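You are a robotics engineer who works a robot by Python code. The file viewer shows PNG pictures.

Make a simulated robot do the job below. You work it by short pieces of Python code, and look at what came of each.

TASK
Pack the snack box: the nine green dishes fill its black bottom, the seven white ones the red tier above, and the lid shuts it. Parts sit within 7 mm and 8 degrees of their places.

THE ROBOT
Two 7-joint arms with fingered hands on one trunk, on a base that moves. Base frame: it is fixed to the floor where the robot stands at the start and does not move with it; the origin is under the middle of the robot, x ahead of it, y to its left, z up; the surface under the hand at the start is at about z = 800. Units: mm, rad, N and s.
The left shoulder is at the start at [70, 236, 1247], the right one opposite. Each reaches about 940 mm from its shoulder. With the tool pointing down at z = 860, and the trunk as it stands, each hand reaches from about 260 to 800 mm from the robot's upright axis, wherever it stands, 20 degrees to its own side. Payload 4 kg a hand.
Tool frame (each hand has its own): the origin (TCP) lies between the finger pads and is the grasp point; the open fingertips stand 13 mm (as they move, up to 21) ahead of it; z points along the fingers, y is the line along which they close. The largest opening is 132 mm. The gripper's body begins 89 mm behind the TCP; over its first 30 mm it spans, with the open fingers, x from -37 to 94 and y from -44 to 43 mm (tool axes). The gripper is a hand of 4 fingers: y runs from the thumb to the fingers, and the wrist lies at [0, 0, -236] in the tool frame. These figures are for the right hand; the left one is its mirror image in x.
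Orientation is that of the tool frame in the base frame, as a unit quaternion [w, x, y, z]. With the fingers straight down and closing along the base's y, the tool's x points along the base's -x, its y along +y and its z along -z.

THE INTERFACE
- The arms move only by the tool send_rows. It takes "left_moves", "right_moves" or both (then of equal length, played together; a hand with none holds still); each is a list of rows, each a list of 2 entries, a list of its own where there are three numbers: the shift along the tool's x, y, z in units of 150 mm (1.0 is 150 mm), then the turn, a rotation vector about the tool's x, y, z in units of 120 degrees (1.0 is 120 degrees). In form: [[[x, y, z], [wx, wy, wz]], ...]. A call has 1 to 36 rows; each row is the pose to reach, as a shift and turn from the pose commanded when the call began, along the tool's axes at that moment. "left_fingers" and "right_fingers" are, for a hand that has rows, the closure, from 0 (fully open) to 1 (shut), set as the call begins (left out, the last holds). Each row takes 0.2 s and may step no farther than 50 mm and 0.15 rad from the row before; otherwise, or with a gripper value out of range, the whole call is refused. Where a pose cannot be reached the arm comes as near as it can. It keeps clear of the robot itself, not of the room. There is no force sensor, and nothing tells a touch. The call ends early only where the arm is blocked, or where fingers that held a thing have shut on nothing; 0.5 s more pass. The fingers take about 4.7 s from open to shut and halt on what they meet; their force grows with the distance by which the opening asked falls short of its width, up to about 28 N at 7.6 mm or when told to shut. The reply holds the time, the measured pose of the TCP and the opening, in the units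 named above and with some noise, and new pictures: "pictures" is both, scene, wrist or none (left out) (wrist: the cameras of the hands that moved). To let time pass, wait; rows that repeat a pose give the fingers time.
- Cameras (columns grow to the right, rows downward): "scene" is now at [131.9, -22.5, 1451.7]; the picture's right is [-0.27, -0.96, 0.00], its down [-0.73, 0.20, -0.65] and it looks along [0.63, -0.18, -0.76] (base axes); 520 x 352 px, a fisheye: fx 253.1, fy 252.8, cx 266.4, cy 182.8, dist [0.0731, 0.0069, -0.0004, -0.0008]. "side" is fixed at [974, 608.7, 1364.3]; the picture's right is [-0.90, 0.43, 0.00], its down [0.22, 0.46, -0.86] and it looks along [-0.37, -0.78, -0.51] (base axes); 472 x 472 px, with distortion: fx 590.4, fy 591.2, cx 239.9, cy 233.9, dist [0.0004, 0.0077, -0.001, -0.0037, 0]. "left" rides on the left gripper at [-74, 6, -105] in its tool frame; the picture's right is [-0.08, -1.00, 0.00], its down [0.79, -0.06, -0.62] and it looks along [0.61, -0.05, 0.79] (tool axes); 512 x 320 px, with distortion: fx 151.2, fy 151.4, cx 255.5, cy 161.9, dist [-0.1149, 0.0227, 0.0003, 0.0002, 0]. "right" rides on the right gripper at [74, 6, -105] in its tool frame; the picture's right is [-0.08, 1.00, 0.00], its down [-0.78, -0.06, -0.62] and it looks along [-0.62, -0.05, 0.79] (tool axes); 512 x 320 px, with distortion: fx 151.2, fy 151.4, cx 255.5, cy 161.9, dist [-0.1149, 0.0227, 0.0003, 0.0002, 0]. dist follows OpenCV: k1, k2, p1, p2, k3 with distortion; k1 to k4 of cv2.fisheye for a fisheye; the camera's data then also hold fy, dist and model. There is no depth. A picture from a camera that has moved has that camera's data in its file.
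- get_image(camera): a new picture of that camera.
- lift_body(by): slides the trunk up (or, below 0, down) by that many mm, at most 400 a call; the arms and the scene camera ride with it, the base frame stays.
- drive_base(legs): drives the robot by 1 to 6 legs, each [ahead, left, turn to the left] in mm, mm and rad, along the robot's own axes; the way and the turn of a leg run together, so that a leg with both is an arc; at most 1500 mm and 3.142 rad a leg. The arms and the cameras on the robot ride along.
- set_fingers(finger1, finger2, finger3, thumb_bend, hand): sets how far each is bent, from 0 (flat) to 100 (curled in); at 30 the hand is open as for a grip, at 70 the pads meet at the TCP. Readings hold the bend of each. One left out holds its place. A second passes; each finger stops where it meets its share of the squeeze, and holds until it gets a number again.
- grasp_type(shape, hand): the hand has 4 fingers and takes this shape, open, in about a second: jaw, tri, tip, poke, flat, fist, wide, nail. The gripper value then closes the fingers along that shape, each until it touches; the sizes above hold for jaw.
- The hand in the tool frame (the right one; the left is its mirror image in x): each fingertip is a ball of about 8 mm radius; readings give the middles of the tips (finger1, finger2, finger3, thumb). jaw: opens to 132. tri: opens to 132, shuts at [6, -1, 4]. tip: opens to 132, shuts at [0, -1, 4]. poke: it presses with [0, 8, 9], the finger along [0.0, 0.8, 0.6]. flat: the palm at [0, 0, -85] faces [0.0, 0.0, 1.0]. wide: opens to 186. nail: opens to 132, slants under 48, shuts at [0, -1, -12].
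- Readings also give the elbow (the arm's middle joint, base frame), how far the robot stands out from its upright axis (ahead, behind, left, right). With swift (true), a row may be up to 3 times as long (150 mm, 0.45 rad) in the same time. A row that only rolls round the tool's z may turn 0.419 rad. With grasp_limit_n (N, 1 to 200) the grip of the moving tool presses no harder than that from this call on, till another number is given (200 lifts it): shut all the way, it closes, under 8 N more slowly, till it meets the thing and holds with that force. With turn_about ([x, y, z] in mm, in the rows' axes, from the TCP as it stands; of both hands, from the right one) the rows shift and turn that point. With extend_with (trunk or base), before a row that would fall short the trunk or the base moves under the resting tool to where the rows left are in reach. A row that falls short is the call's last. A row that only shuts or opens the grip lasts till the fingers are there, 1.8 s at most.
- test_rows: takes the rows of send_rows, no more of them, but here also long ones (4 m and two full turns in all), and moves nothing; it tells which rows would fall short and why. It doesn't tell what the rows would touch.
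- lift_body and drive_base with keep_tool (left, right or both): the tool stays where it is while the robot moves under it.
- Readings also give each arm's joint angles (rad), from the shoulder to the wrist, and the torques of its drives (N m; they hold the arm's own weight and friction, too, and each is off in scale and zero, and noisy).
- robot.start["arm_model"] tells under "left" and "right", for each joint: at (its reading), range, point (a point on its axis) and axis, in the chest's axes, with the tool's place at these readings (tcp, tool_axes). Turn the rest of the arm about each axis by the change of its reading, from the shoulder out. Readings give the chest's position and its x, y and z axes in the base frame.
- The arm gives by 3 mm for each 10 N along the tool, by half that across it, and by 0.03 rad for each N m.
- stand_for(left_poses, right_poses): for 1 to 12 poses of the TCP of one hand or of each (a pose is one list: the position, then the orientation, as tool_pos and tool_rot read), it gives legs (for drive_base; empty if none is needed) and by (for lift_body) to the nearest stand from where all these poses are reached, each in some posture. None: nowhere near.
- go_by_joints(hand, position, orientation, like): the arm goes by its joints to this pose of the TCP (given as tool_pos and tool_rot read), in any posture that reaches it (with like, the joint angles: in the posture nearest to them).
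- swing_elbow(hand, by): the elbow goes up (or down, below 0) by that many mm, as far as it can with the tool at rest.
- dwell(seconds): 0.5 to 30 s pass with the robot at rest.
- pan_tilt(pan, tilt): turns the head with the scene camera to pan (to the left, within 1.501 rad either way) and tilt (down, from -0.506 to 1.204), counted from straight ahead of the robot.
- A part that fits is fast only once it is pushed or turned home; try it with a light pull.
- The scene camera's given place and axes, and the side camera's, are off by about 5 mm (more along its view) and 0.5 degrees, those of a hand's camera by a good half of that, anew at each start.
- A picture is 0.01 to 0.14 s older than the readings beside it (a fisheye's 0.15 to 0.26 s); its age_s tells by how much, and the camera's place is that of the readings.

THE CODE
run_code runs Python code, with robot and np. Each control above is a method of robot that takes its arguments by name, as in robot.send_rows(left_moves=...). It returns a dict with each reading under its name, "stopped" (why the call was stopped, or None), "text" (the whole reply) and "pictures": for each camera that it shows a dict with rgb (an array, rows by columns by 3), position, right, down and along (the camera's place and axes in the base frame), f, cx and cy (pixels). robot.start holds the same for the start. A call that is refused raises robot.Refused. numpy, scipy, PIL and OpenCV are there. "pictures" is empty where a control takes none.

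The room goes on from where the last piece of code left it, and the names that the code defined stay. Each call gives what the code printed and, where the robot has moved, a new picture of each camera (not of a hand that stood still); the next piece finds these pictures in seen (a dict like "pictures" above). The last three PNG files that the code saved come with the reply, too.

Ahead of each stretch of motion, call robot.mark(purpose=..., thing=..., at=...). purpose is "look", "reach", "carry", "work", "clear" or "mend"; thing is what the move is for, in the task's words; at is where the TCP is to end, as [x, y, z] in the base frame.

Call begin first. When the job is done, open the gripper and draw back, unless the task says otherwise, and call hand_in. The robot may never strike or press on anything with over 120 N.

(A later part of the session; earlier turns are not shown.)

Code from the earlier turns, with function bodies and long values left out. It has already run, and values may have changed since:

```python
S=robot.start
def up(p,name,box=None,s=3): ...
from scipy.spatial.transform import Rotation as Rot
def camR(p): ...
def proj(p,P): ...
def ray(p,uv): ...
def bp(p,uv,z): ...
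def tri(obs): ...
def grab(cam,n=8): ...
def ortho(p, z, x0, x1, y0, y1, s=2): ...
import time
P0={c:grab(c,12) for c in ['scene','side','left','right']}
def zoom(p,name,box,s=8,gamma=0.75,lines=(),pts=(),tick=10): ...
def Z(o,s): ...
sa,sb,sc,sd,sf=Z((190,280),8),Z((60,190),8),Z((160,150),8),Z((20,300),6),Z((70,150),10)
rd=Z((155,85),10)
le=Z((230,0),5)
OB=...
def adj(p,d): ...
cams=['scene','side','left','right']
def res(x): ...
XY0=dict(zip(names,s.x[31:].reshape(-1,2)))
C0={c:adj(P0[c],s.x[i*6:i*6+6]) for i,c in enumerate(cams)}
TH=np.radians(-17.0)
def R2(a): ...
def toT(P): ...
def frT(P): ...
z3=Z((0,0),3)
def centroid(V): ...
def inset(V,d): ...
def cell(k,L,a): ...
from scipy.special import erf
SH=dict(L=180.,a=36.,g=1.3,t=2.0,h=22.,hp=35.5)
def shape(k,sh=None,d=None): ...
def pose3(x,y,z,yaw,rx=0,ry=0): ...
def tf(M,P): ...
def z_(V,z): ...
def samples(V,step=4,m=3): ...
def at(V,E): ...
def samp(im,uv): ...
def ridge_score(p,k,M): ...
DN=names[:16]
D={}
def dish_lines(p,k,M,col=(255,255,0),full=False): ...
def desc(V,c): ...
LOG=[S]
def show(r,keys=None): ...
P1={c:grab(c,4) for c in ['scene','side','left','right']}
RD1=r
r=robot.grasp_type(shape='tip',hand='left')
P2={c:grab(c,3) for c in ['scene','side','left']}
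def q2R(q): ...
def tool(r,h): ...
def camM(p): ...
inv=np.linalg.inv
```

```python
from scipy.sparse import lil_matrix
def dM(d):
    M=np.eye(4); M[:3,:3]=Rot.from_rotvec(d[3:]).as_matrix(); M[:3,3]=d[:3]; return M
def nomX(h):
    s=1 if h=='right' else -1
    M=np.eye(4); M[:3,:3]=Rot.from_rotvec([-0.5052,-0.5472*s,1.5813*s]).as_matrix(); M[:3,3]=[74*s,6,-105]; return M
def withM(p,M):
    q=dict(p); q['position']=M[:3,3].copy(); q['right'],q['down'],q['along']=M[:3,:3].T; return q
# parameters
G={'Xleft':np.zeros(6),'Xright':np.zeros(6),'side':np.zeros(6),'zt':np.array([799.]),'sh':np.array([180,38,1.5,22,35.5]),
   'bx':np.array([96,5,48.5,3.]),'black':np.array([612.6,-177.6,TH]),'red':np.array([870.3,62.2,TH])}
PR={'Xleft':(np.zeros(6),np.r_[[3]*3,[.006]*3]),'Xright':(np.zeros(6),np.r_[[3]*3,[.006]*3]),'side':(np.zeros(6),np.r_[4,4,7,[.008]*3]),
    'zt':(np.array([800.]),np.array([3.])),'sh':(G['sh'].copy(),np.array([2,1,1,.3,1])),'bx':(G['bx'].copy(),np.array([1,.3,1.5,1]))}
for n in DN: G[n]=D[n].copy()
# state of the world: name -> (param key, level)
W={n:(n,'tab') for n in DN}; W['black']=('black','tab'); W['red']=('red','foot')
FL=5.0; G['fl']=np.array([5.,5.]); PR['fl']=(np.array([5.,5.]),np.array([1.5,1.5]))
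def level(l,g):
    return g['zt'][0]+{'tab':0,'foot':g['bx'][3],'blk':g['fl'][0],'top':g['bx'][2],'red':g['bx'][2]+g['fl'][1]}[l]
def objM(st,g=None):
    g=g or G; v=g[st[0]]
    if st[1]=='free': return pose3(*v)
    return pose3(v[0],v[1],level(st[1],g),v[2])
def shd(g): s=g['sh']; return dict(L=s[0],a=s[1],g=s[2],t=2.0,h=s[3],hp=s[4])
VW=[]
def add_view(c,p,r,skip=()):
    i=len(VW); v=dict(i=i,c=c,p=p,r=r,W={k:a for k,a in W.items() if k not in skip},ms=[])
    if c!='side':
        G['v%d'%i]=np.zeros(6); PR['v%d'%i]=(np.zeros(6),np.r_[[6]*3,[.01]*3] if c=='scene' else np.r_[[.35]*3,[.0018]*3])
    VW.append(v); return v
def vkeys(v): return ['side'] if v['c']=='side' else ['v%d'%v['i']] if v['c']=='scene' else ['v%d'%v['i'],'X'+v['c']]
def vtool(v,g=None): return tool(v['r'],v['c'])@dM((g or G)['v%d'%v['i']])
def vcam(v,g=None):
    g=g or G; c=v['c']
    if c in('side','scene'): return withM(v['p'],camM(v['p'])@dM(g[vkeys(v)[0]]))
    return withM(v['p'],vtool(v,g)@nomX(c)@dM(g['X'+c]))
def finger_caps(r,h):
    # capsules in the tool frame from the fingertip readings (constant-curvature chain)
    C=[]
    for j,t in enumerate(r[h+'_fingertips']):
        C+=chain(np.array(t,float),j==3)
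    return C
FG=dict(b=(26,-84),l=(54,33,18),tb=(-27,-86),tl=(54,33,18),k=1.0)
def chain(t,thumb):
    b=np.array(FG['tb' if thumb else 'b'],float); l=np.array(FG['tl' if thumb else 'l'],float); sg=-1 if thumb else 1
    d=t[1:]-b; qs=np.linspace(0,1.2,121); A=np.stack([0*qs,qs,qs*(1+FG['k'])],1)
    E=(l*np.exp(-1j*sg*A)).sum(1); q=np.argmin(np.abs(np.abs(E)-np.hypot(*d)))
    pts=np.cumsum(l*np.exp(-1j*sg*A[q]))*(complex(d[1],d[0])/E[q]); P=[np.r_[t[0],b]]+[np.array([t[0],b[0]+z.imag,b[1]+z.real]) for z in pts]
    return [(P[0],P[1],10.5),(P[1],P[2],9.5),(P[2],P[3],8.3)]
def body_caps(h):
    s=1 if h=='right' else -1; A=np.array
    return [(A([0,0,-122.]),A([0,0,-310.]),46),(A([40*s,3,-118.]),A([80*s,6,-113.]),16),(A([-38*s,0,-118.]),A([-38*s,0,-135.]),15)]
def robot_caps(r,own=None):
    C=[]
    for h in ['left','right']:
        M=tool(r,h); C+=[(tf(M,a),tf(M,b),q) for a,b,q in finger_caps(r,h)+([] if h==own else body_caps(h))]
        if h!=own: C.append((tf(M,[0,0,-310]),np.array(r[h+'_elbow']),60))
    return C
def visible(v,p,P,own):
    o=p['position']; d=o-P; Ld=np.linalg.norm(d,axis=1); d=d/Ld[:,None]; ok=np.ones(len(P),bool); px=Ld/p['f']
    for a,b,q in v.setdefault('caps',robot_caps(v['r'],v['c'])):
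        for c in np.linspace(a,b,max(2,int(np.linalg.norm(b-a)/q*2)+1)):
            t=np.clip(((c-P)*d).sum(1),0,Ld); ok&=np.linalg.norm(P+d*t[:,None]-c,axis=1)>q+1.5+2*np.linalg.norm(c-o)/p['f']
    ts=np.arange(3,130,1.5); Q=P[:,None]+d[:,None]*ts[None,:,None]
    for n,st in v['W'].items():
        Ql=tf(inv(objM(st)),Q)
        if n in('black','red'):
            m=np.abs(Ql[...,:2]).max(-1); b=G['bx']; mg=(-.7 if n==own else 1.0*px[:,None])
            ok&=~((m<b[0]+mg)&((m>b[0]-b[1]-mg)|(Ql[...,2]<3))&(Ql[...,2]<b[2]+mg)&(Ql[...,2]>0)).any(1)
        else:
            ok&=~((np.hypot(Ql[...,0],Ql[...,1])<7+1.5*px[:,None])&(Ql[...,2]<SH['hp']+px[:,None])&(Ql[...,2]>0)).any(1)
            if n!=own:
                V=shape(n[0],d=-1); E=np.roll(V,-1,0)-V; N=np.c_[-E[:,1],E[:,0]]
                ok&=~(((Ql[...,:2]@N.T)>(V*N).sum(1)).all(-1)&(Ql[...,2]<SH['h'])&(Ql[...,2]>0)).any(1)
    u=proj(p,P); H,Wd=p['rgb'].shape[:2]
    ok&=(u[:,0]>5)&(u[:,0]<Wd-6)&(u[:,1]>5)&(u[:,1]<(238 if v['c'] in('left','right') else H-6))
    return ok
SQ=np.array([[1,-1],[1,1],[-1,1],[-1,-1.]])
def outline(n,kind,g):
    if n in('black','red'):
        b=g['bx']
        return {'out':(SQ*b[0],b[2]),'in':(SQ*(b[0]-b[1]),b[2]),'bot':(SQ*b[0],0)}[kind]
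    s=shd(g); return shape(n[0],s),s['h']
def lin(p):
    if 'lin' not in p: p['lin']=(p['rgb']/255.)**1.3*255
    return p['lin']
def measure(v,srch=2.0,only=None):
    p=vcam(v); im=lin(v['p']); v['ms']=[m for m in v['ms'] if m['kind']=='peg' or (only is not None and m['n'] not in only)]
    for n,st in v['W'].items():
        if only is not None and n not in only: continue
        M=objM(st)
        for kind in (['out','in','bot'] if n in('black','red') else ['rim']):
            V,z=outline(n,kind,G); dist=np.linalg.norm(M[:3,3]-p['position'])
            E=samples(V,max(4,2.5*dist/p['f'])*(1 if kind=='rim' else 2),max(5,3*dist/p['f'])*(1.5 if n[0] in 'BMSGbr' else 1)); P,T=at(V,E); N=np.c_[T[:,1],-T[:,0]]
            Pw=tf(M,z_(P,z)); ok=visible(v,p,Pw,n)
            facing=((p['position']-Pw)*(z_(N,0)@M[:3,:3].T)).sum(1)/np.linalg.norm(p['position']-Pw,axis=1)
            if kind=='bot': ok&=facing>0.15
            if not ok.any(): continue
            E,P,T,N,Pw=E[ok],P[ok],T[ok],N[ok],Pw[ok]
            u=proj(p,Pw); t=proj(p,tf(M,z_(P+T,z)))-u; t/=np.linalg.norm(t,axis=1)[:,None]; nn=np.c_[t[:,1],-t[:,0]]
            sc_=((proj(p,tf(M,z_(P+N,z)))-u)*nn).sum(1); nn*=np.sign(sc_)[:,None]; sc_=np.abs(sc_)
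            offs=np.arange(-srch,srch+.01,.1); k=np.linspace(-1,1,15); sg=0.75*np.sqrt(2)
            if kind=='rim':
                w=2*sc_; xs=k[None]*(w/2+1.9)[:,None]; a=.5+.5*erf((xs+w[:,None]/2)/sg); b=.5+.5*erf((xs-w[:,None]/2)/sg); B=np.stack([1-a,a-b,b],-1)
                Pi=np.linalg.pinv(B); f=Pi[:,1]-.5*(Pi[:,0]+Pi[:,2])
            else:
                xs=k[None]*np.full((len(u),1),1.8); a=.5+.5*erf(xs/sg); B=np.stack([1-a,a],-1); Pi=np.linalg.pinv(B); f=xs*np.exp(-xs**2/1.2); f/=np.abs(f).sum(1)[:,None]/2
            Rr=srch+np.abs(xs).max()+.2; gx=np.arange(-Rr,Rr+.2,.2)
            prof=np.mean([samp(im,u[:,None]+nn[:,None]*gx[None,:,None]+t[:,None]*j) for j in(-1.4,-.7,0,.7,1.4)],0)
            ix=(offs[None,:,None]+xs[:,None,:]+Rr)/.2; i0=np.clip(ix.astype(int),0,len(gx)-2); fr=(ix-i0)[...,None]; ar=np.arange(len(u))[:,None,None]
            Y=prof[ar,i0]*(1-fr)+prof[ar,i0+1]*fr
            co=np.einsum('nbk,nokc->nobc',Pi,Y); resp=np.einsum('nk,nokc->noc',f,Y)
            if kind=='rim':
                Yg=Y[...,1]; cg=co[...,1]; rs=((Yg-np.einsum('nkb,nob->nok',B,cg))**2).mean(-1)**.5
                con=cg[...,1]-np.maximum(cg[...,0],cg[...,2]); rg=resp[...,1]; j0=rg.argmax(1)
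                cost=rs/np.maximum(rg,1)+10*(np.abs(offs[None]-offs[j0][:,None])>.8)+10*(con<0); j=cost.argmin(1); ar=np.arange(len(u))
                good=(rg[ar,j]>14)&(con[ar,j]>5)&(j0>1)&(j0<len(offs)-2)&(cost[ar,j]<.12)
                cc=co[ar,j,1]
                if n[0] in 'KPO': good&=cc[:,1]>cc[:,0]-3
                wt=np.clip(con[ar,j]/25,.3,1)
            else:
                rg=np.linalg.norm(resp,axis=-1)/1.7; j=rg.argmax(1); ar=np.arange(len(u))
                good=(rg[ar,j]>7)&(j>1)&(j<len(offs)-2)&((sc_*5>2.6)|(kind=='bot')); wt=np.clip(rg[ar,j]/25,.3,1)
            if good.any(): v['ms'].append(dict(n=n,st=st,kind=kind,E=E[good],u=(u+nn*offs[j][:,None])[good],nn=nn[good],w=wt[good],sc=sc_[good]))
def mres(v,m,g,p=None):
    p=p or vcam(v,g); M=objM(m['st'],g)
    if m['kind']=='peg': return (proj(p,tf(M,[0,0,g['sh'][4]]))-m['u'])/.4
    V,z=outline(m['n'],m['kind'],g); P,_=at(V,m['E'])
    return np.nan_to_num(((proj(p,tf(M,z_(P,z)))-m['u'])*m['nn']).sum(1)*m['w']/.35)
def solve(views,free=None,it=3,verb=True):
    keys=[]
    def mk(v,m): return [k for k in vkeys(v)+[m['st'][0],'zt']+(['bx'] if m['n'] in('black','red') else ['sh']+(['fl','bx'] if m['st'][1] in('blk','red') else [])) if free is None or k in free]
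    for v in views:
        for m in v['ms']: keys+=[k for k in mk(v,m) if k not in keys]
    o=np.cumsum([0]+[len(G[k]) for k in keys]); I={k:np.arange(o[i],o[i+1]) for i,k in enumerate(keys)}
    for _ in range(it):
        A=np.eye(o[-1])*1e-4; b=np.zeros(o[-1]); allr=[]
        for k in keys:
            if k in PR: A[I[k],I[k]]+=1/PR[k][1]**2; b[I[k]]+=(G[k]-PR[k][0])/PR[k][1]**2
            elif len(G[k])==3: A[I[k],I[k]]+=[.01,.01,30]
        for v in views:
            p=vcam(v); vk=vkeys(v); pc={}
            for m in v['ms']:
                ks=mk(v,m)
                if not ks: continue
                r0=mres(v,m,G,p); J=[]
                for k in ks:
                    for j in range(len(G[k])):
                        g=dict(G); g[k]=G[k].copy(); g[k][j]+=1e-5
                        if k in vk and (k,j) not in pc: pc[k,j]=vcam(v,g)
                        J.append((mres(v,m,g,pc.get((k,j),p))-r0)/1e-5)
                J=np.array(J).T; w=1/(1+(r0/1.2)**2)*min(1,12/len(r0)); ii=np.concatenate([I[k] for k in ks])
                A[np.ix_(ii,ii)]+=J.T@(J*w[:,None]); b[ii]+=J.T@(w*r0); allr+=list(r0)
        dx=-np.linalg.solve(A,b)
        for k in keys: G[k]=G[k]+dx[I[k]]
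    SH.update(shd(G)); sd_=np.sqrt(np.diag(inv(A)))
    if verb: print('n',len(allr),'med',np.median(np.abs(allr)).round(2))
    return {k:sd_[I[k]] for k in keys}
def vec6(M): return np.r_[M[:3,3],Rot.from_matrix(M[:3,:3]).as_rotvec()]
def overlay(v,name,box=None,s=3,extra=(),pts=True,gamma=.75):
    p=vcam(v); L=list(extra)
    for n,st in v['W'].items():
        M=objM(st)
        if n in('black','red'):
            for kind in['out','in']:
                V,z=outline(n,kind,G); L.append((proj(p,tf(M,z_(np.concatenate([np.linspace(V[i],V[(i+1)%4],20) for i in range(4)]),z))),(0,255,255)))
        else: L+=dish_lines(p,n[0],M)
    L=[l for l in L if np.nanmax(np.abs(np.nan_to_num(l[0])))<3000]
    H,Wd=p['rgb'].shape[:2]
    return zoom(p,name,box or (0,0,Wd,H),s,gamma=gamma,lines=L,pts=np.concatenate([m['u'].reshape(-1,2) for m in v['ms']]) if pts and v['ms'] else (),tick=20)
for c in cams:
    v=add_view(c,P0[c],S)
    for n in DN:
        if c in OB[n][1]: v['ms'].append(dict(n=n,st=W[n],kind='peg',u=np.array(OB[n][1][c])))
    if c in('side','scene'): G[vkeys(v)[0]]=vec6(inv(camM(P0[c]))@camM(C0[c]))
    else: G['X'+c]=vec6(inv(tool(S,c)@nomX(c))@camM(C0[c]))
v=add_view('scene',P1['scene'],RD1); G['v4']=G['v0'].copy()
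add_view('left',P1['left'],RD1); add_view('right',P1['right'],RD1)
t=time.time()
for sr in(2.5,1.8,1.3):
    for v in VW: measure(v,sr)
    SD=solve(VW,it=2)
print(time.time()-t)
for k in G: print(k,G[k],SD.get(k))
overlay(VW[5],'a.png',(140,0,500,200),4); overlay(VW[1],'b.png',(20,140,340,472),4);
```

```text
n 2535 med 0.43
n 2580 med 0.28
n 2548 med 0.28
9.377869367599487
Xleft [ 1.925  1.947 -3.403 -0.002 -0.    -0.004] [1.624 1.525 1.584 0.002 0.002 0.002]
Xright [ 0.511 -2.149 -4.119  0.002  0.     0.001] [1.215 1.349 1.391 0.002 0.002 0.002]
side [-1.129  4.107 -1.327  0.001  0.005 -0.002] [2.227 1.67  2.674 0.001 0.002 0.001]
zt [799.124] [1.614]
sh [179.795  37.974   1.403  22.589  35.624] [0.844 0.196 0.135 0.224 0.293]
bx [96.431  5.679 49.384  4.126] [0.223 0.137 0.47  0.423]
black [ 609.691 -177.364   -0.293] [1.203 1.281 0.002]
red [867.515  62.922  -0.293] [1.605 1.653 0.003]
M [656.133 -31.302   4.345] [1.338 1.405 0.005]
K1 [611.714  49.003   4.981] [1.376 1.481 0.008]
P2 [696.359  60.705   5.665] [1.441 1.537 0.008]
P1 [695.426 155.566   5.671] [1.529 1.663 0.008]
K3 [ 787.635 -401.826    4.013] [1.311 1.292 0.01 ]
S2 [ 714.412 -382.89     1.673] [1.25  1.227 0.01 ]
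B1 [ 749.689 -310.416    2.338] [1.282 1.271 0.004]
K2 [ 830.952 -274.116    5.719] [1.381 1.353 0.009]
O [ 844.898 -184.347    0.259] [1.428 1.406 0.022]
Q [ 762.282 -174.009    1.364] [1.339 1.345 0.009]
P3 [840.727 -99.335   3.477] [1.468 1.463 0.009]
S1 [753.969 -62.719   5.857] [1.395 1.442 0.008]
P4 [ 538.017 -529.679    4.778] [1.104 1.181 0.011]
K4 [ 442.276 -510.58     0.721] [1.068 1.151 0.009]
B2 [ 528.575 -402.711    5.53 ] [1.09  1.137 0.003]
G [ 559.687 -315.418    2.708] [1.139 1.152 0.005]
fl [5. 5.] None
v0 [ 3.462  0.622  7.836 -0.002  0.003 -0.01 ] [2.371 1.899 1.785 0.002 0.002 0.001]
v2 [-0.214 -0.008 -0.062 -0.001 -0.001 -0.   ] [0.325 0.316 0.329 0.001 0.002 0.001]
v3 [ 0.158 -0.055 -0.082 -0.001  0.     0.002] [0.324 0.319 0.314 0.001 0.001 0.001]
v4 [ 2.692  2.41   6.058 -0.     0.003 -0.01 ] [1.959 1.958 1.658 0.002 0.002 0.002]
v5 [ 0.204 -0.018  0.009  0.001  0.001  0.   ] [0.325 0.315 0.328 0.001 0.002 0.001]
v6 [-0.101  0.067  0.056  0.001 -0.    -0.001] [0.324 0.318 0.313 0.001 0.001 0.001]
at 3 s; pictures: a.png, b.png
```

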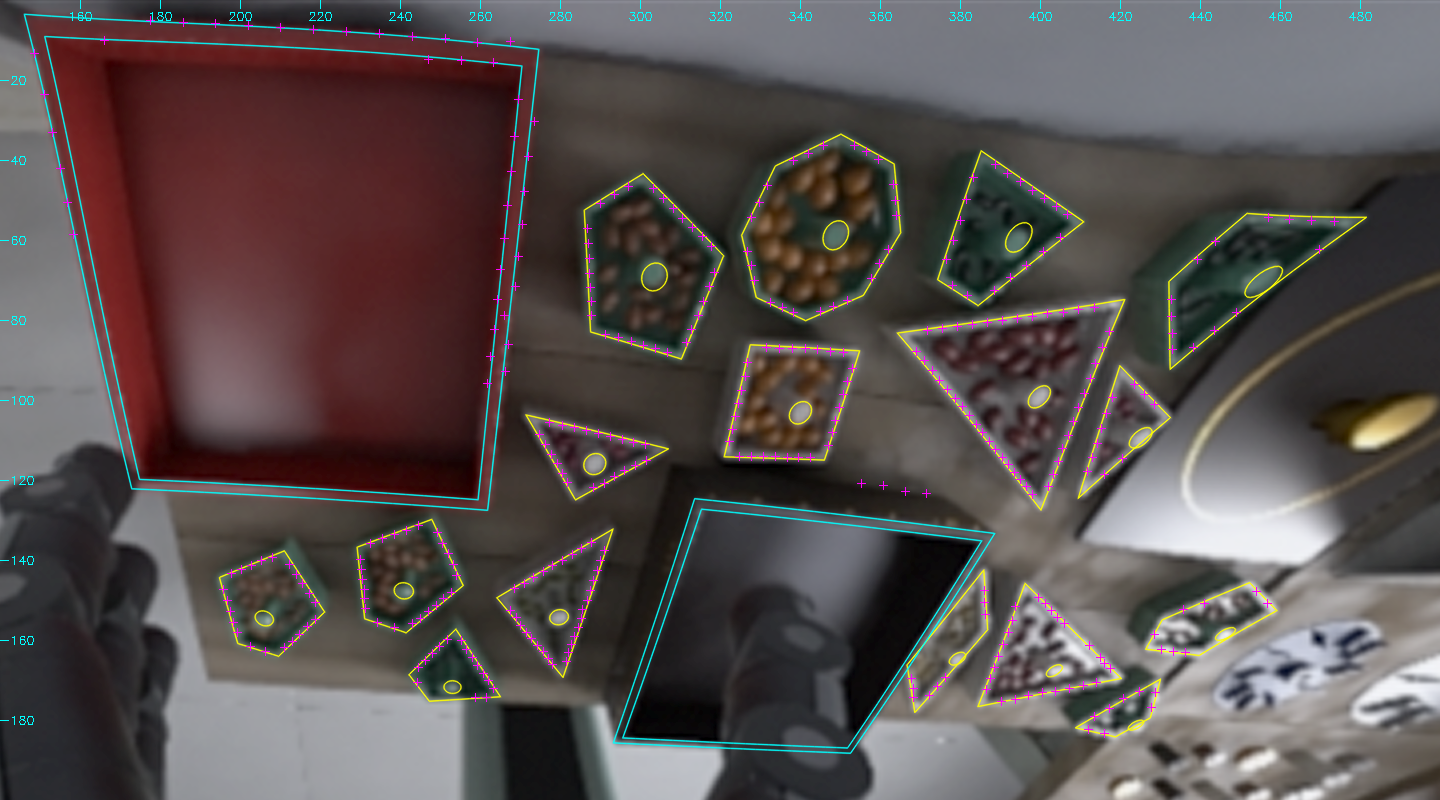

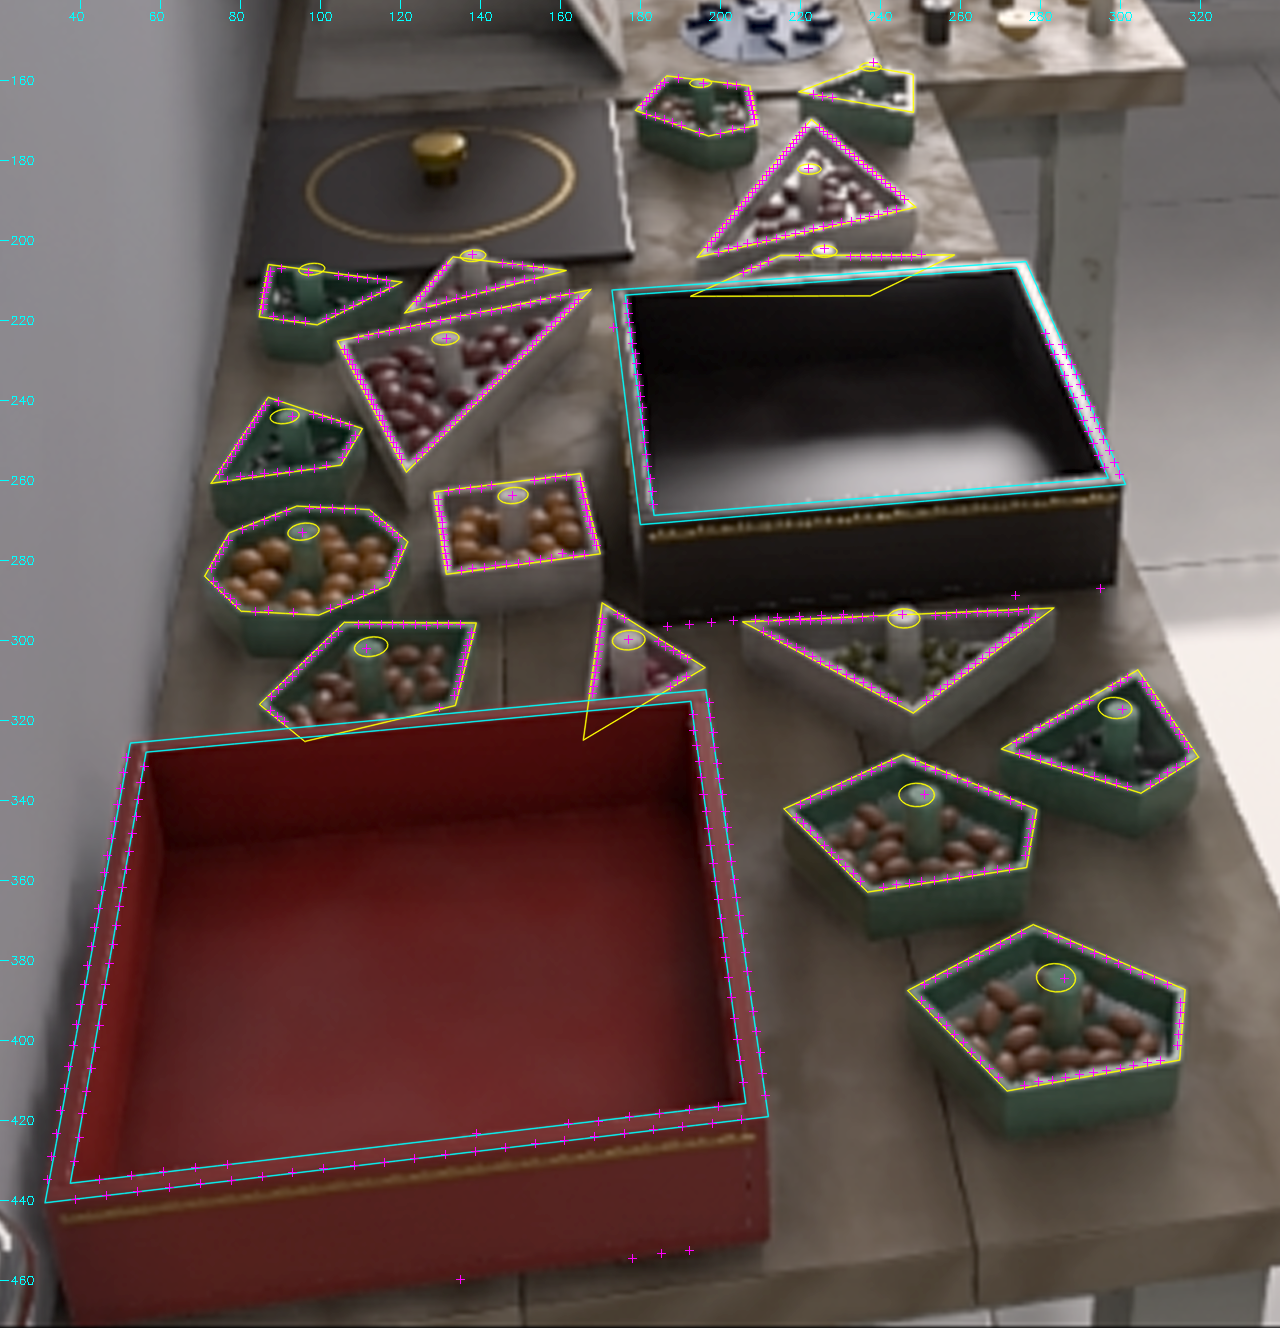

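```python
for n in DN:
    V=inset(cell(n[0],SH['L'],SH['a']),SH['g']); G[n][:2]+=R2(G[n][2])@(V.mean(0)-centroid(V))
def shape(k,sh=None,d=None):
    sh=sh or SH
    V=cell(k,sh['L'],sh['a']); c=inset(V,sh['g']).mean(0)
    return inset(V,sh['g']+(sh['t']/2 if d is None else d))-c
SD=solve(VW,it=2)
for v in VW: measure(v,1.3)
SD=solve(VW,it=3)
for k in ['sh','bx','zt','Xleft','Xright','black','red']: print(k,G[k])
def hpose(h,P,psi,tx=0,ty=0):
    # psi: direction (deg, table frame) of the camera side; tx>0 lifts the +y side; ty>0 leans the wrist toward the camera side
    a=np.radians(psi+(90 if h=='left' else -90))+TH; y=np.array([np.cos(a),np.sin(a),0]); z=np.array([0,0,-1.])
    M=np.eye(4); M[:3,:3]=np.c_[np.cross(y,z),y,z]@Rot.from_rotvec([-np.radians(tx),0,0]).as_matrix()@Rot.from_rotvec([0,np.radians(ty)*(1 if h=='left' else -1),0]).as_matrix(); M[:3,3]=P; return M
def psi_of(h,M): return (np.degrees(np.arctan2(M[1,1],M[0,1])-TH)-(90 if h=='left' else -90))%360
def cur(h): return tool(LOG[-1],h)
def path(M0,wps,v=42,w=0.135,v0=12,v1=10,rnd=25,rotspan=None,acc=11):
    # smooth path through the poses; steps in mm per row
    Ms=[M0]+list(wps); P=np.array([M[:3,3] for M in Ms]); Rs=[Rot.from_matrix(M[:3,:3]) for M in Ms]
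    dP=[];dQ=[]
    for i in range(len(Ms)-1):
        rv=(Rs[i].inv()*Rs[i+1]).as_rotvec(); n=max(2,int(2*max(np.linalg.norm(P[i+1]-P[i]),np.linalg.norm(rv)*v/w))); s=np.arange(n)/n
        dP.append(P[i]+np.outer(s,P[i+1]-P[i])); dQ.append((Rs[i]*Rot.from_rotvec(np.outer(s,rv))).as_quat())
    dP=np.concatenate(dP+[P[-1:]]); dQ=np.concatenate(dQ+[Rs[-1].as_quat()[None]])
    for i in range(1,len(dQ)):
        if dQ[i]@dQ[i-1]<0: dQ[i]*=-1
    X=np.c_[dP,dQ]; k=min(int(2*rnd),len(X)-1)
    if len(Ms)>2 and k>1:
        Xp=np.r_[2*X[0]-X[k:0:-1],X,2*X[-1]-X[-2:-k-2:-1]]; ker=np.hanning(2*k+1); ker/=ker.sum()
        X=np.stack([np.convolve(Xp[:,j],ker,'valid') for j in range(7)],1)
    Q=Rot.from_quat(X[:,3:]); s=np.r_[0,np.cumsum(np.maximum(np.linalg.norm(np.diff(X[:,:3],axis=0),axis=1),(Q[:-1].inv()*Q[1:]).magnitude()*v/w)+1e-9)]
    sp=np.minimum(v,np.minimum(np.sqrt((.6*v0)**2+2*acc*s*(v0/12)),np.sqrt((.6*v1)**2+2*acc*(s[-1]-s)*(v1/12)**2)))
    t=np.r_[0,np.cumsum(np.diff(s)/(.5*(sp[1:]+sp[:-1])))]; n=max(1,int(np.ceil(t[-1]))); out=[]
    for tt in np.arange(1,n+1)/n*t[-1]:
        x=np.array([np.interp(tt,t,X[:,j]) for j in range(7)]); M=np.eye(4); M[:3,3]=x[:3]; M[:3,:3]=Rot.from_quat(x[3:]).as_matrix(); out.append(M)
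    return out
def rows_of(M0,Ms):
    return [[(d[:3]/150).tolist(),(d[3:]/np.radians(120)).tolist()] for d in [vec6(inv(M0)@M) for M in Ms]]
CMD={h:cur(h) for h in['left','right']}; HIST=[]
def go(h,wps,fingers=None,test=False,limit=None,ref=None,**kw):
    M0=cur(h) if ref is None else ref; Ms=path(M0,wps,**kw); a={h+'_moves':rows_of(M0,Ms)}
    if test: print(len(Ms),robot.test_rows(**a)['text']); return Ms
    if fingers is not None: a[h+'_fingers']=fingers
    if limit: a['grasp_limit_n']=limit
    r=robot.send_rows(**a); LOG.append(r); CMD[h]=CMD[h]@inv(M0)@Ms[-1]; M=cur(h); HIST.append((h,CMD[h].copy(),M))
    er=lambda A:np.degrees(Rot.from_matrix(M[:3,:3]@A[:3,:3].T).as_rotvec()).round(2)
    print(len(Ms),'rows; stopped',r['stopped'],'T',toT(M[:3,3]).round(1),'psi',psi_of(h,M).round(1),'err',(M[:3,3]-Ms[-1][:3,3]).round(1),er(Ms[-1]),'vs cmd',(M[:3,3]-CMD[h][:3,3]).round(1),er(CMD[h]))
    print('  width',r[h+'_grip_width'],'tips',r[h+'_fingertips'],'q',r[h+'_joint angles'])
    return r
wp=[hpose('left',[*G['P1'][:2],880],75,2)]
go('left',wp,test=True);
```

```text
n 2548 med 0.28
n 2536 med 0.28
sh [179.839  37.989   1.419  22.561  35.94 ]
bx [96.441  5.689 49.37   4.126]
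zt [799.203]
Xleft [ 2.     2.004 -3.358 -0.002 -0.    -0.004]
Xright [ 0.656 -2.25  -4.113  0.002  0.     0.001]
black [ 609.715 -177.322   -0.293]
red [867.486  62.826  -0.293]
14 every row is in reach
left fingertips at the last pose, as now bent (base frame): [[619.0, 230.0, 894.0], [628.0, 197.0, 879.0], [595.0, 191.0, 895.0], [756.0, 117.0, 875.0]]
at 3 s; pictures: scene, side
```

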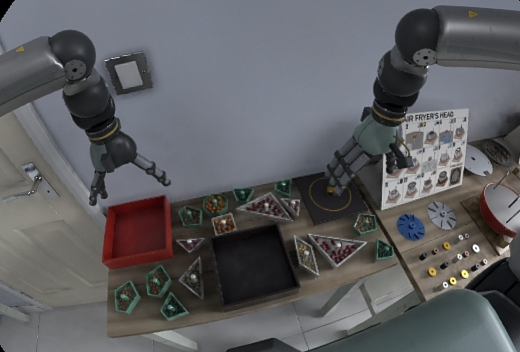

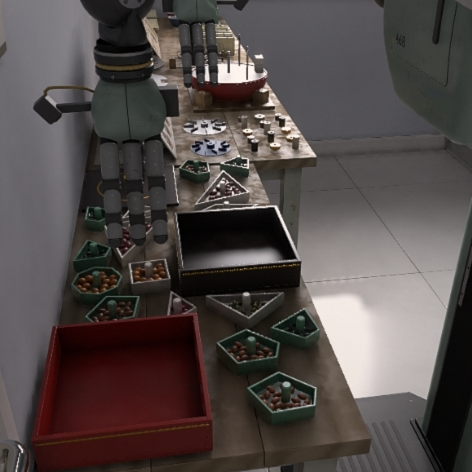

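```python
r=go('left',wp,fingers=0.80,w=0.11)
def look(h,n=3,sr=(3,1.5),skip=(),full=True):
    v=add_view(h,grab(h,n),LOG[-1],skip)
    for s_ in sr:
        measure(v,s_); sd=solve(VW,it=2,verb=False)
    print('view',v['i'],G['v%d'%v['i']],'X',G['X'+h],sd['X'+h],'zt',G['zt'],sd['zt'])
    return v
v=add_view('left',grab('left',3),LOG[-1])
overlay(v,'a.png')
```

```text
16 rows; stopped None T [612.8 353.  882.3] psi 75.0 err [-4.2  1.5  2.3] [-0.52  0.17  0.06] vs cmd [-4.2  1.5  2.3] [-0.52  0.17  0.06]
  width 27.1 tips [[-22.9, 101.0, -10.1], [-0.5, 20.9, 5.1], [23.3, 101.5, -10.3], [-0.5, -23.4, 4.2]] q [1.943, 1.03, -2.224, 2.318, -1.215, -0.051, -0.621]
at 8 s; pictures: scene, left, side, a.png
```

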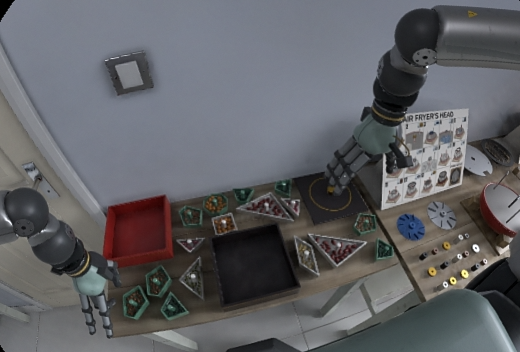

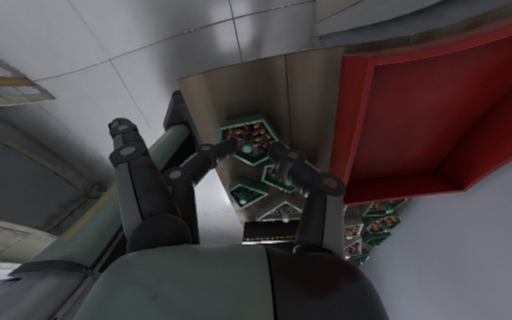

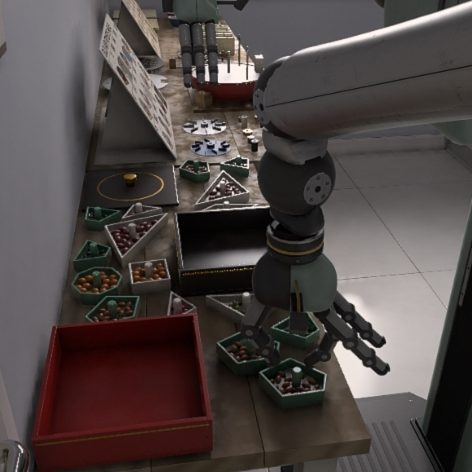

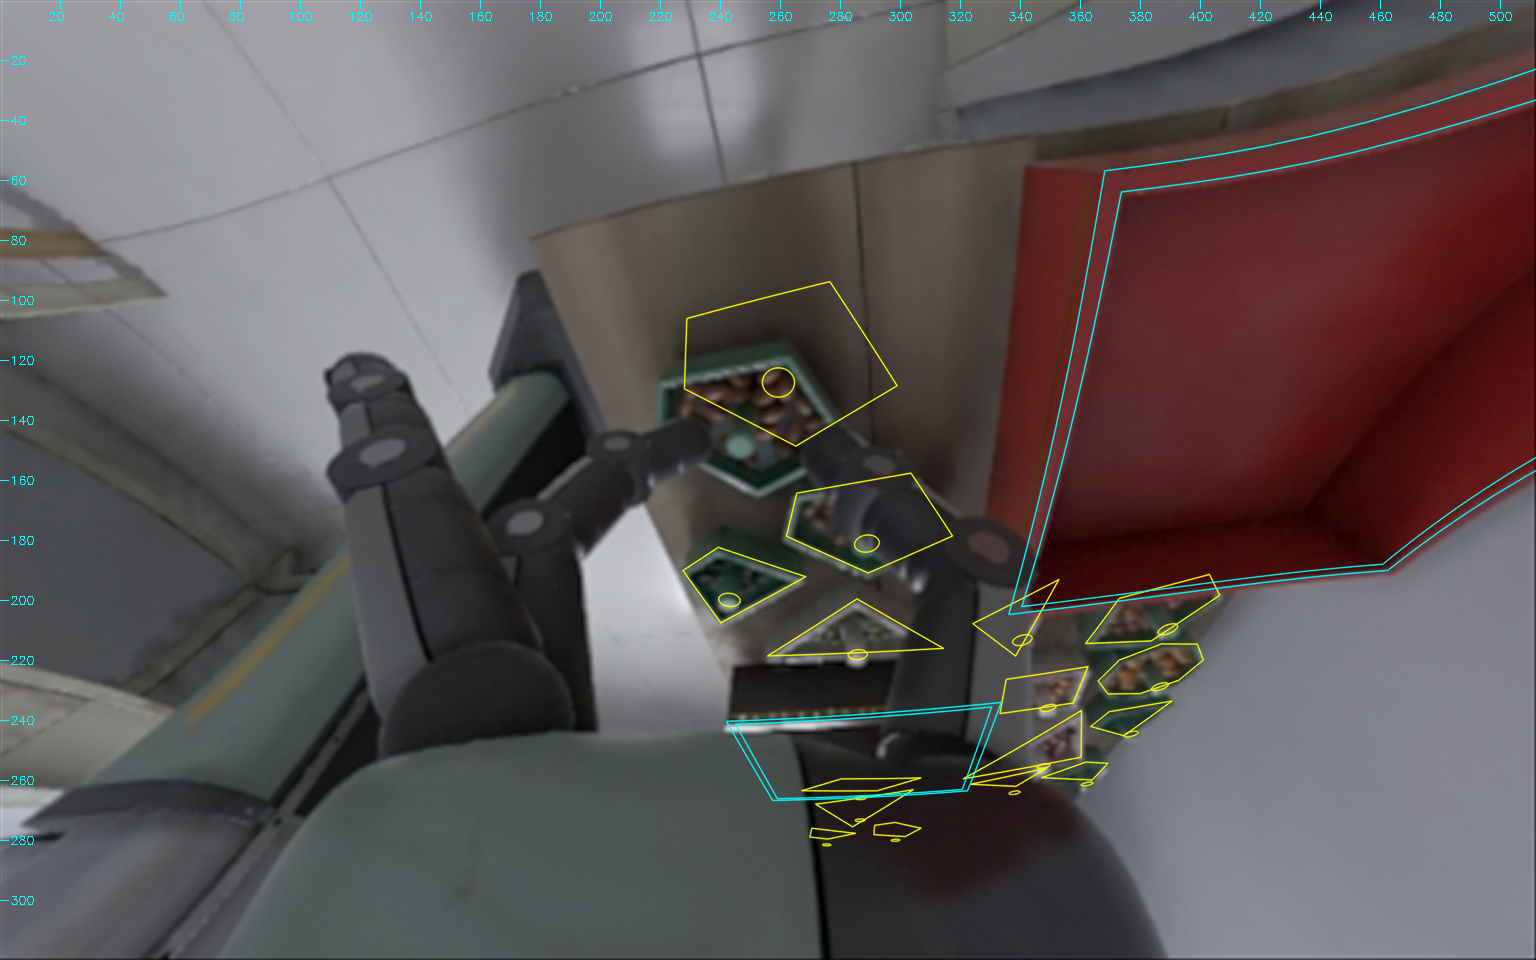

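```python
print(r['text'])
M0=tool(LOG[-2],'left'); Ms=path(M0,wp,w=0.11)
for M,row in zip(Ms,rows_of(M0,Ms)): print(toT(M[:3,3]).round(1),psi_of('left',M).round(1),np.round(row,3).tolist())
ps=grab('side',3); pc=grab('scene',3)
zoom(ps,'a.png',(200,230,400,440),6); zoom(pc,'b.png',(50,220,230,352),7);
```

```text
clock: 7.6
left_tool_pos: [689.2, 158.4, 882.3]
left_tool_rot: [-0.012, -0.485, 0.874, 0.012]
left_grip_width: 27.1
left_shape: tip
left_bend: [2.0, 62.0, 2.0, 62.0]
left_fingertips: [[-22.9, 101.0, -10.1], [-0.5, 20.9, 5.1], [23.3, 101.5, -10.3], [-0.5, -23.4, 4.2]]
left_joint angles: [1.943, 1.03, -2.224, 2.318, -1.215, -0.051, -0.621]
left_joint torques: [9.02, 0.19, 6.38, 0.96, 0.06, -0.11, 0.08]
left_elbow: [662.0, 413.3, 1302.7]
right_tool_pos: [563.2, -435.1, 1066.4]
right_tool_rot: [-0.001, 0.148, 0.989, 0.0]
right_grip_width: 131.9
right_shape: jaw
right_bend: [30.0, 30.0, 30.0, 30.0]
right_fingertips: [[23.3, 73.7, 5.3], [-0.5, 73.6, 6.0], [-22.8, 74.3, 5.5], [0.0, -75.6, 4.1]]
right_joint angles: [-0.372, 2.311, 0.471, 2.215, -1.11, 0.518, 1.082]
right_joint torques: [12.38, 9.22, 7.09, -3.22, -0.02, 0.02, -0.04]
right_elbow: [292.5, -520.2, 1463.6]
left joints allow a turn about the tool's z of: [2.269, -3.665]
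trunk travel left (down, up): [-726.0, 214.0]
robot x, y, heading: [257.8, -5.7, -0.291]
stands out: [472.0, 288.0, 597.0, 566.0]
chest position: [258.4, -7.0, 1245.3]
chest axes: [[0.9565, -0.2917, -0.0027], [0.2917, 0.9565, 0.0], [0.0026, -0.0007, 1.0]]
head pan, tilt: [-0.274, 0.855]
[ 777.3  239.8 1038.2] 1.8 [[0.026, 0.018, 0.026], [-0.0, 0.0, -0.015]]
[ 770.2  244.9 1031.1] 5.0 [[0.074, 0.052, 0.073], [-0.001, 0.001, -0.042]]
[ 759.8  252.2 1020.8] 9.8 [[0.143, 0.1, 0.142], [-0.002, 0.002, -0.082]]
[ 746.8  261.4 1008. ] 15.7 [[0.229, 0.161, 0.227], [-0.003, 0.002, -0.131]]
[733.7 270.6 995. ] 21.7 [[0.317, 0.222, 0.314], [-0.004, 0.003, -0.181]]
[720.6 279.9 982.1] 27.7 [[0.404, 0.284, 0.401], [-0.005, 0.004, -0.231]]
[707.4 289.1 969.1] 33.7 [[0.492, 0.345, 0.487], [-0.006, 0.005, -0.281]]
[694.3 298.4 956.2] 39.7 [[0.579, 0.406, 0.574], [-0.007, 0.006, -0.331]]
[681.2 307.6 943.2] 45.7 [[0.667, 0.468, 0.661], [-0.008, 0.007, -0.381]]
[668.1 316.9 930.3] 51.7 [[0.754, 0.529, 0.747], [-0.009, 0.008, -0.431]]
[655.  326.2 917.3] 57.7 [[0.841, 0.59, 0.834], [-0.01, 0.009, -0.481]]
[642.9 334.7 905.4] 63.3 [[0.922, 0.647, 0.914], [-0.01, 0.01, -0.527]]
[633.  341.6 895.7] 67.7 [[0.988, 0.693, 0.979], [-0.011, 0.011, -0.565]]
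[625.5 347.  888.2] 71.2 [[1.038, 0.728, 1.029], [-0.012, 0.011, -0.593]]
[620.2 350.7 883. ] 73.6 [[1.073, 0.753, 1.064], [-0.012, 0.012, -0.614]]
[617.2 352.8 880. ] 75.0 [[1.093, 0.767, 1.084], [-0.012, 0.012, -0.625]]
at 8 s; pictures: a.png, b.png
```

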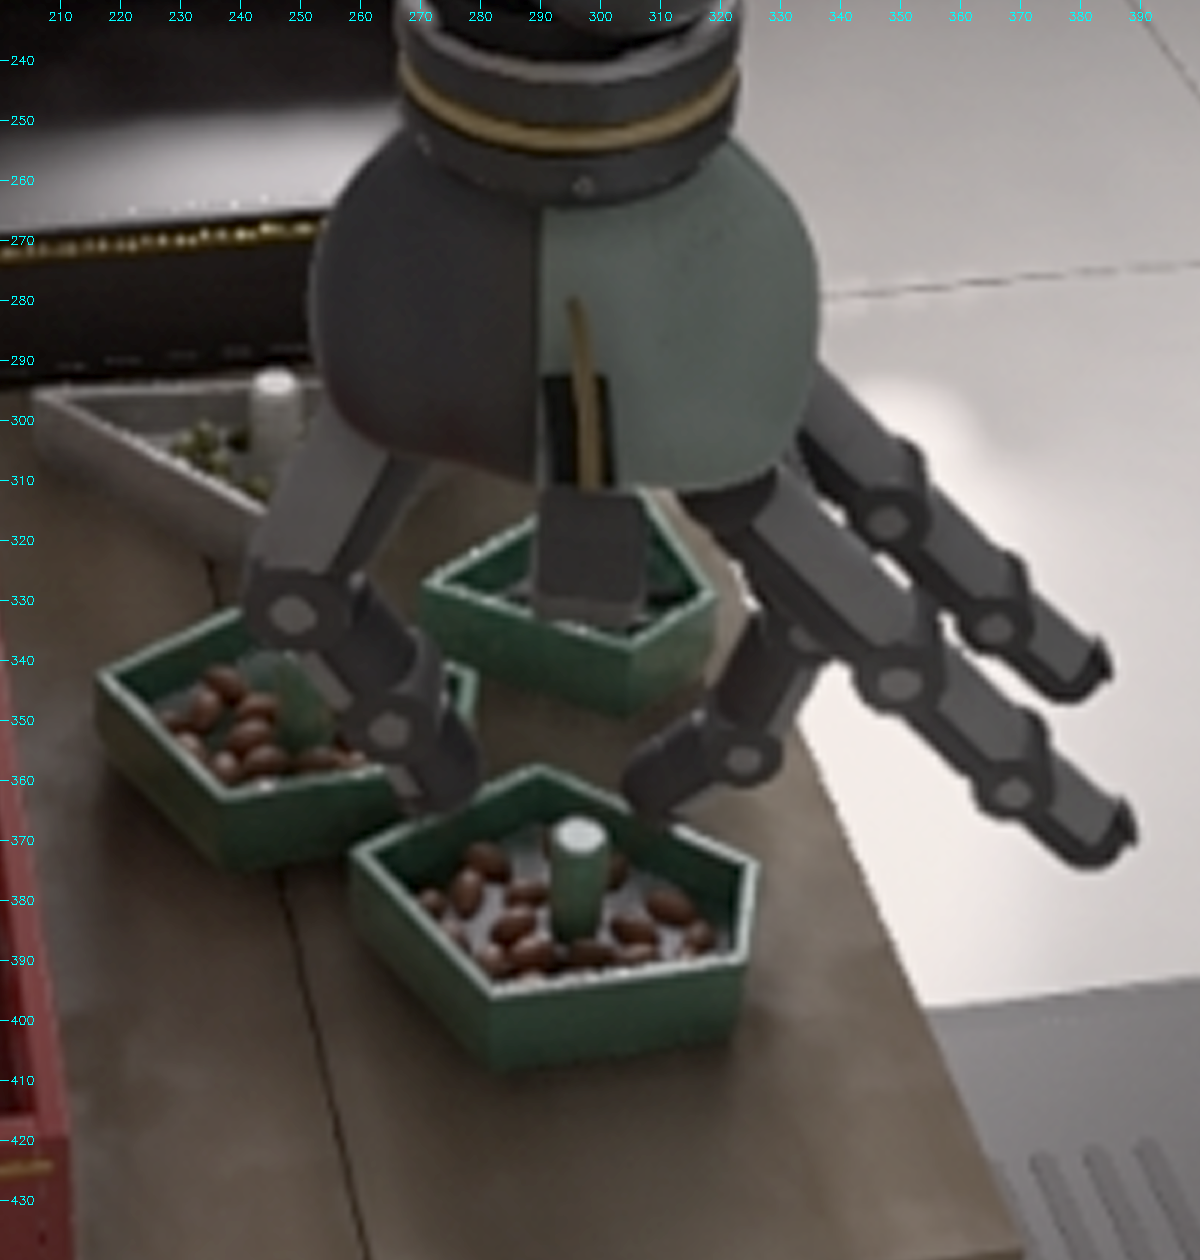

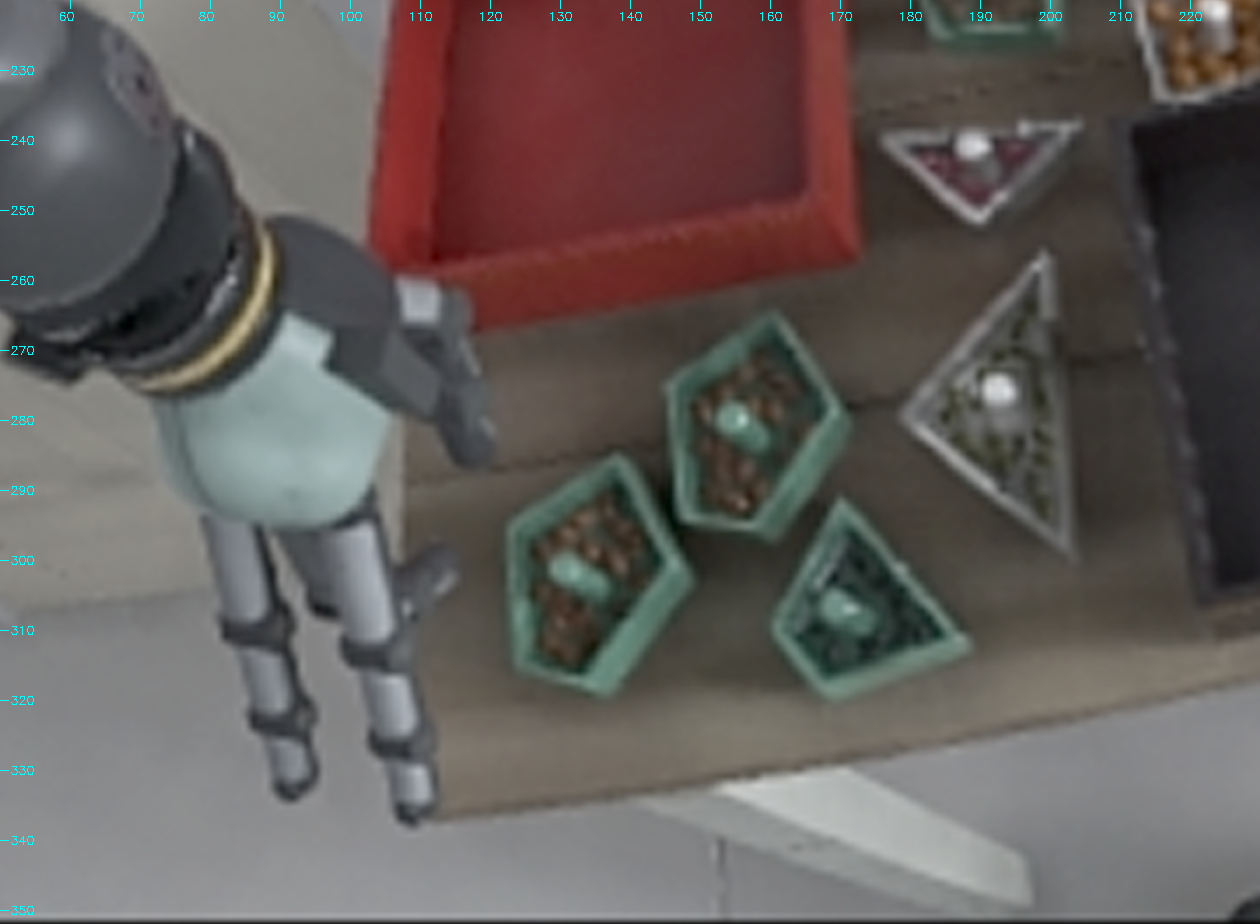

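```python
NK=[0]
def newstate(n,val,lev):
    NK[0]+=1; k='%s_%d'%(n,NK[0]); G[k]=np.array(val,float); W[n]=(k,lev); return k
zs=Z((200,230),6)
q=bp(vcam(VW[1]),[zs(578,836)],835)[0]
newstate('P1',[q[0],q[1],G['P1'][2]],'tab'); v['W']['P1']=W['P1']
v['ms'].append(dict(n='P1',st=W['P1'],kind='peg',u=np.array(z3(739,446))))
vs=add_view('side',ps,LOG[-1]); vc=add_view('scene',pc,LOG[-1]); G['v%d'%vc['i']]=G['v4'].copy()
for sr in (3,2,1.3):
    for a in (v,vs,vc): measure(a,sr)
    SD=solve(VW,it=2)
for k in ['sh','bx','zt','Xleft','Xright','black','red','P1',W['P1'][0],'v7']: print(k,G[k],SD[k])
Mi=inv(vtool(v))
for nm,a,b in [('f2 DIP',(617,442),(745,760)),('f2 PIP',(524,522),(800,637)),('th DIP',(878,463),(388,731)),('th PIP',(988,548),(293,615)),('f1 DIP',(366,382),(1013,793)),('f1 PIP',(381,452),(903,683))]:
    X,e=tri([(vcam(v),np.array(z3(*a))),(vcam(vs),np.array(zs(*b)))]); print(nm,tf(Mi,X).round(1),e)
for c in finger_caps(LOG[-1],'left'): print(c)
def cap_lines(p,r,h,M=None):
    M=tool(r,h) if M is None else M; L=[]
    for a,b,q in finger_caps(r,h):
        c=tf(M,b); d=c-p['position']; d/=np.linalg.norm(d); e1=np.cross(d,[0,0,1]); e1/=np.linalg.norm(e1); e2=np.cross(d,e1); t=np.linspace(0,6.284,30)
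        L.append((proj(p,c+q*(np.outer(np.cos(t),e1)+np.outer(np.sin(t),e2))),(0,255,0)))
    return L
overlay(v,'a.png',(150,100,350,240),7,extra=cap_lines(vcam(v),LOG[-1],'left',vtool(v)),gamma=.55)
overlay(vs,'b.png',(220,280,400,420),7,extra=cap_lines(vcam(vs),LOG[-1],'left',vtool(v)),pts=False,gamma=.55);
```

```text
n 3788 med 0.27
n 3808 med 0.28
n 3782 med 0.27
sh [179.371  37.899   1.417  22.664  35.978] [0.705 0.164 0.115 0.2   0.263]
bx [96.178  5.85  49.553  4.264] [0.155 0.114 0.375 0.34 ]
zt [800.492] [1.516]
Xleft [ 3.477  2.765 -2.681  0.    -0.001 -0.003] [0.545 1.013 1.249 0.001 0.001 0.001]
Xright [ 0.739 -2.08  -4.394  0.002 -0.     0.002] [0.891 1.174 1.263 0.002 0.002 0.002]
black [ 609.303 -177.961   -0.294] [0.509 0.603 0.002]
red [866.573  61.373  -0.294] [0.563 0.573 0.002]
P1 [693.022 155.173   5.672] [0.477 0.519 0.008]
P1_1 [668.196 138.397   5.628] [0.465 0.495 0.008]
v7 [-0.006  0.011  0.561 -0.002 -0.002  0.001] [0.342 0.342 0.298 0.001 0.001 0.001]
f2 DIP [-6.7 37.3 -9. ] [array([-0.4,  0.3]), array([-0.2,  0.2])]
f2 PIP [-10.3  46.3 -44.1] [array([ 0.1, -0.4]), array([ 0.1, -0.2])]
th DIP [ -9.3 -31.4 -14.2] [array([0.2, 0.2]), array([0.1, 0.1])]
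th PIP [-10.1 -49.4 -43.4] [array([-0.1, -0.4]), array([-0. , -0.2])]
f1 DIP [-30.   85.6 -25.7] [array([-0.,  0.]), array([-0.,  0.])]
f1 PIP [-30.1  63.9 -50.8] [array([-0.1,  0.2]), array([-0. ,  0.1])]
(array([-22.9,  26. , -84. ]), array([-22.9  ,  64.571, -45.994]), 10.5)
(array([-22.9  ,  64.571, -45.994]), array([-22.9  ,  88.143, -22.769]), 9.5)
(array([-22.9  ,  88.143, -22.769]), array([-22.9, 101. , -10.1]), 8.3)
(array([ -0.5,  26. , -84. ]), array([ -0.5  ,  47.747, -34.493]), 10.5)
(array([ -0.5  ,  47.747, -34.493]), array([-0.5  , 36.848, -3.298]), 9.5)
(array([-0.5  , 36.848, -3.298]), array([-0.5, 20.9,  5.1]), 8.3)
(array([ 23.3,  26. , -84. ]), array([ 23.3  ,  64.829, -46.097]), 10.5)
(array([ 23.3  ,  64.829, -46.097]), array([ 23.3  ,  88.557, -22.934]), 9.5)
(array([ 23.3  ,  88.557, -22.934]), array([ 23.3, 101.5, -10.3]), 8.3)
(array([ -0.5, -27. , -86. ]), array([ -0.5  , -48.721, -36.583]), 10.5)
(array([ -0.5  , -48.721, -36.583]), array([ -0.5  , -38.787,  -5.127]), 9.5)
(array([ -0.5  , -38.787,  -5.127]), array([ -0.5, -23.4,   4.2]), 8.3)
at 8 s; pictures: a.png, b.png
```

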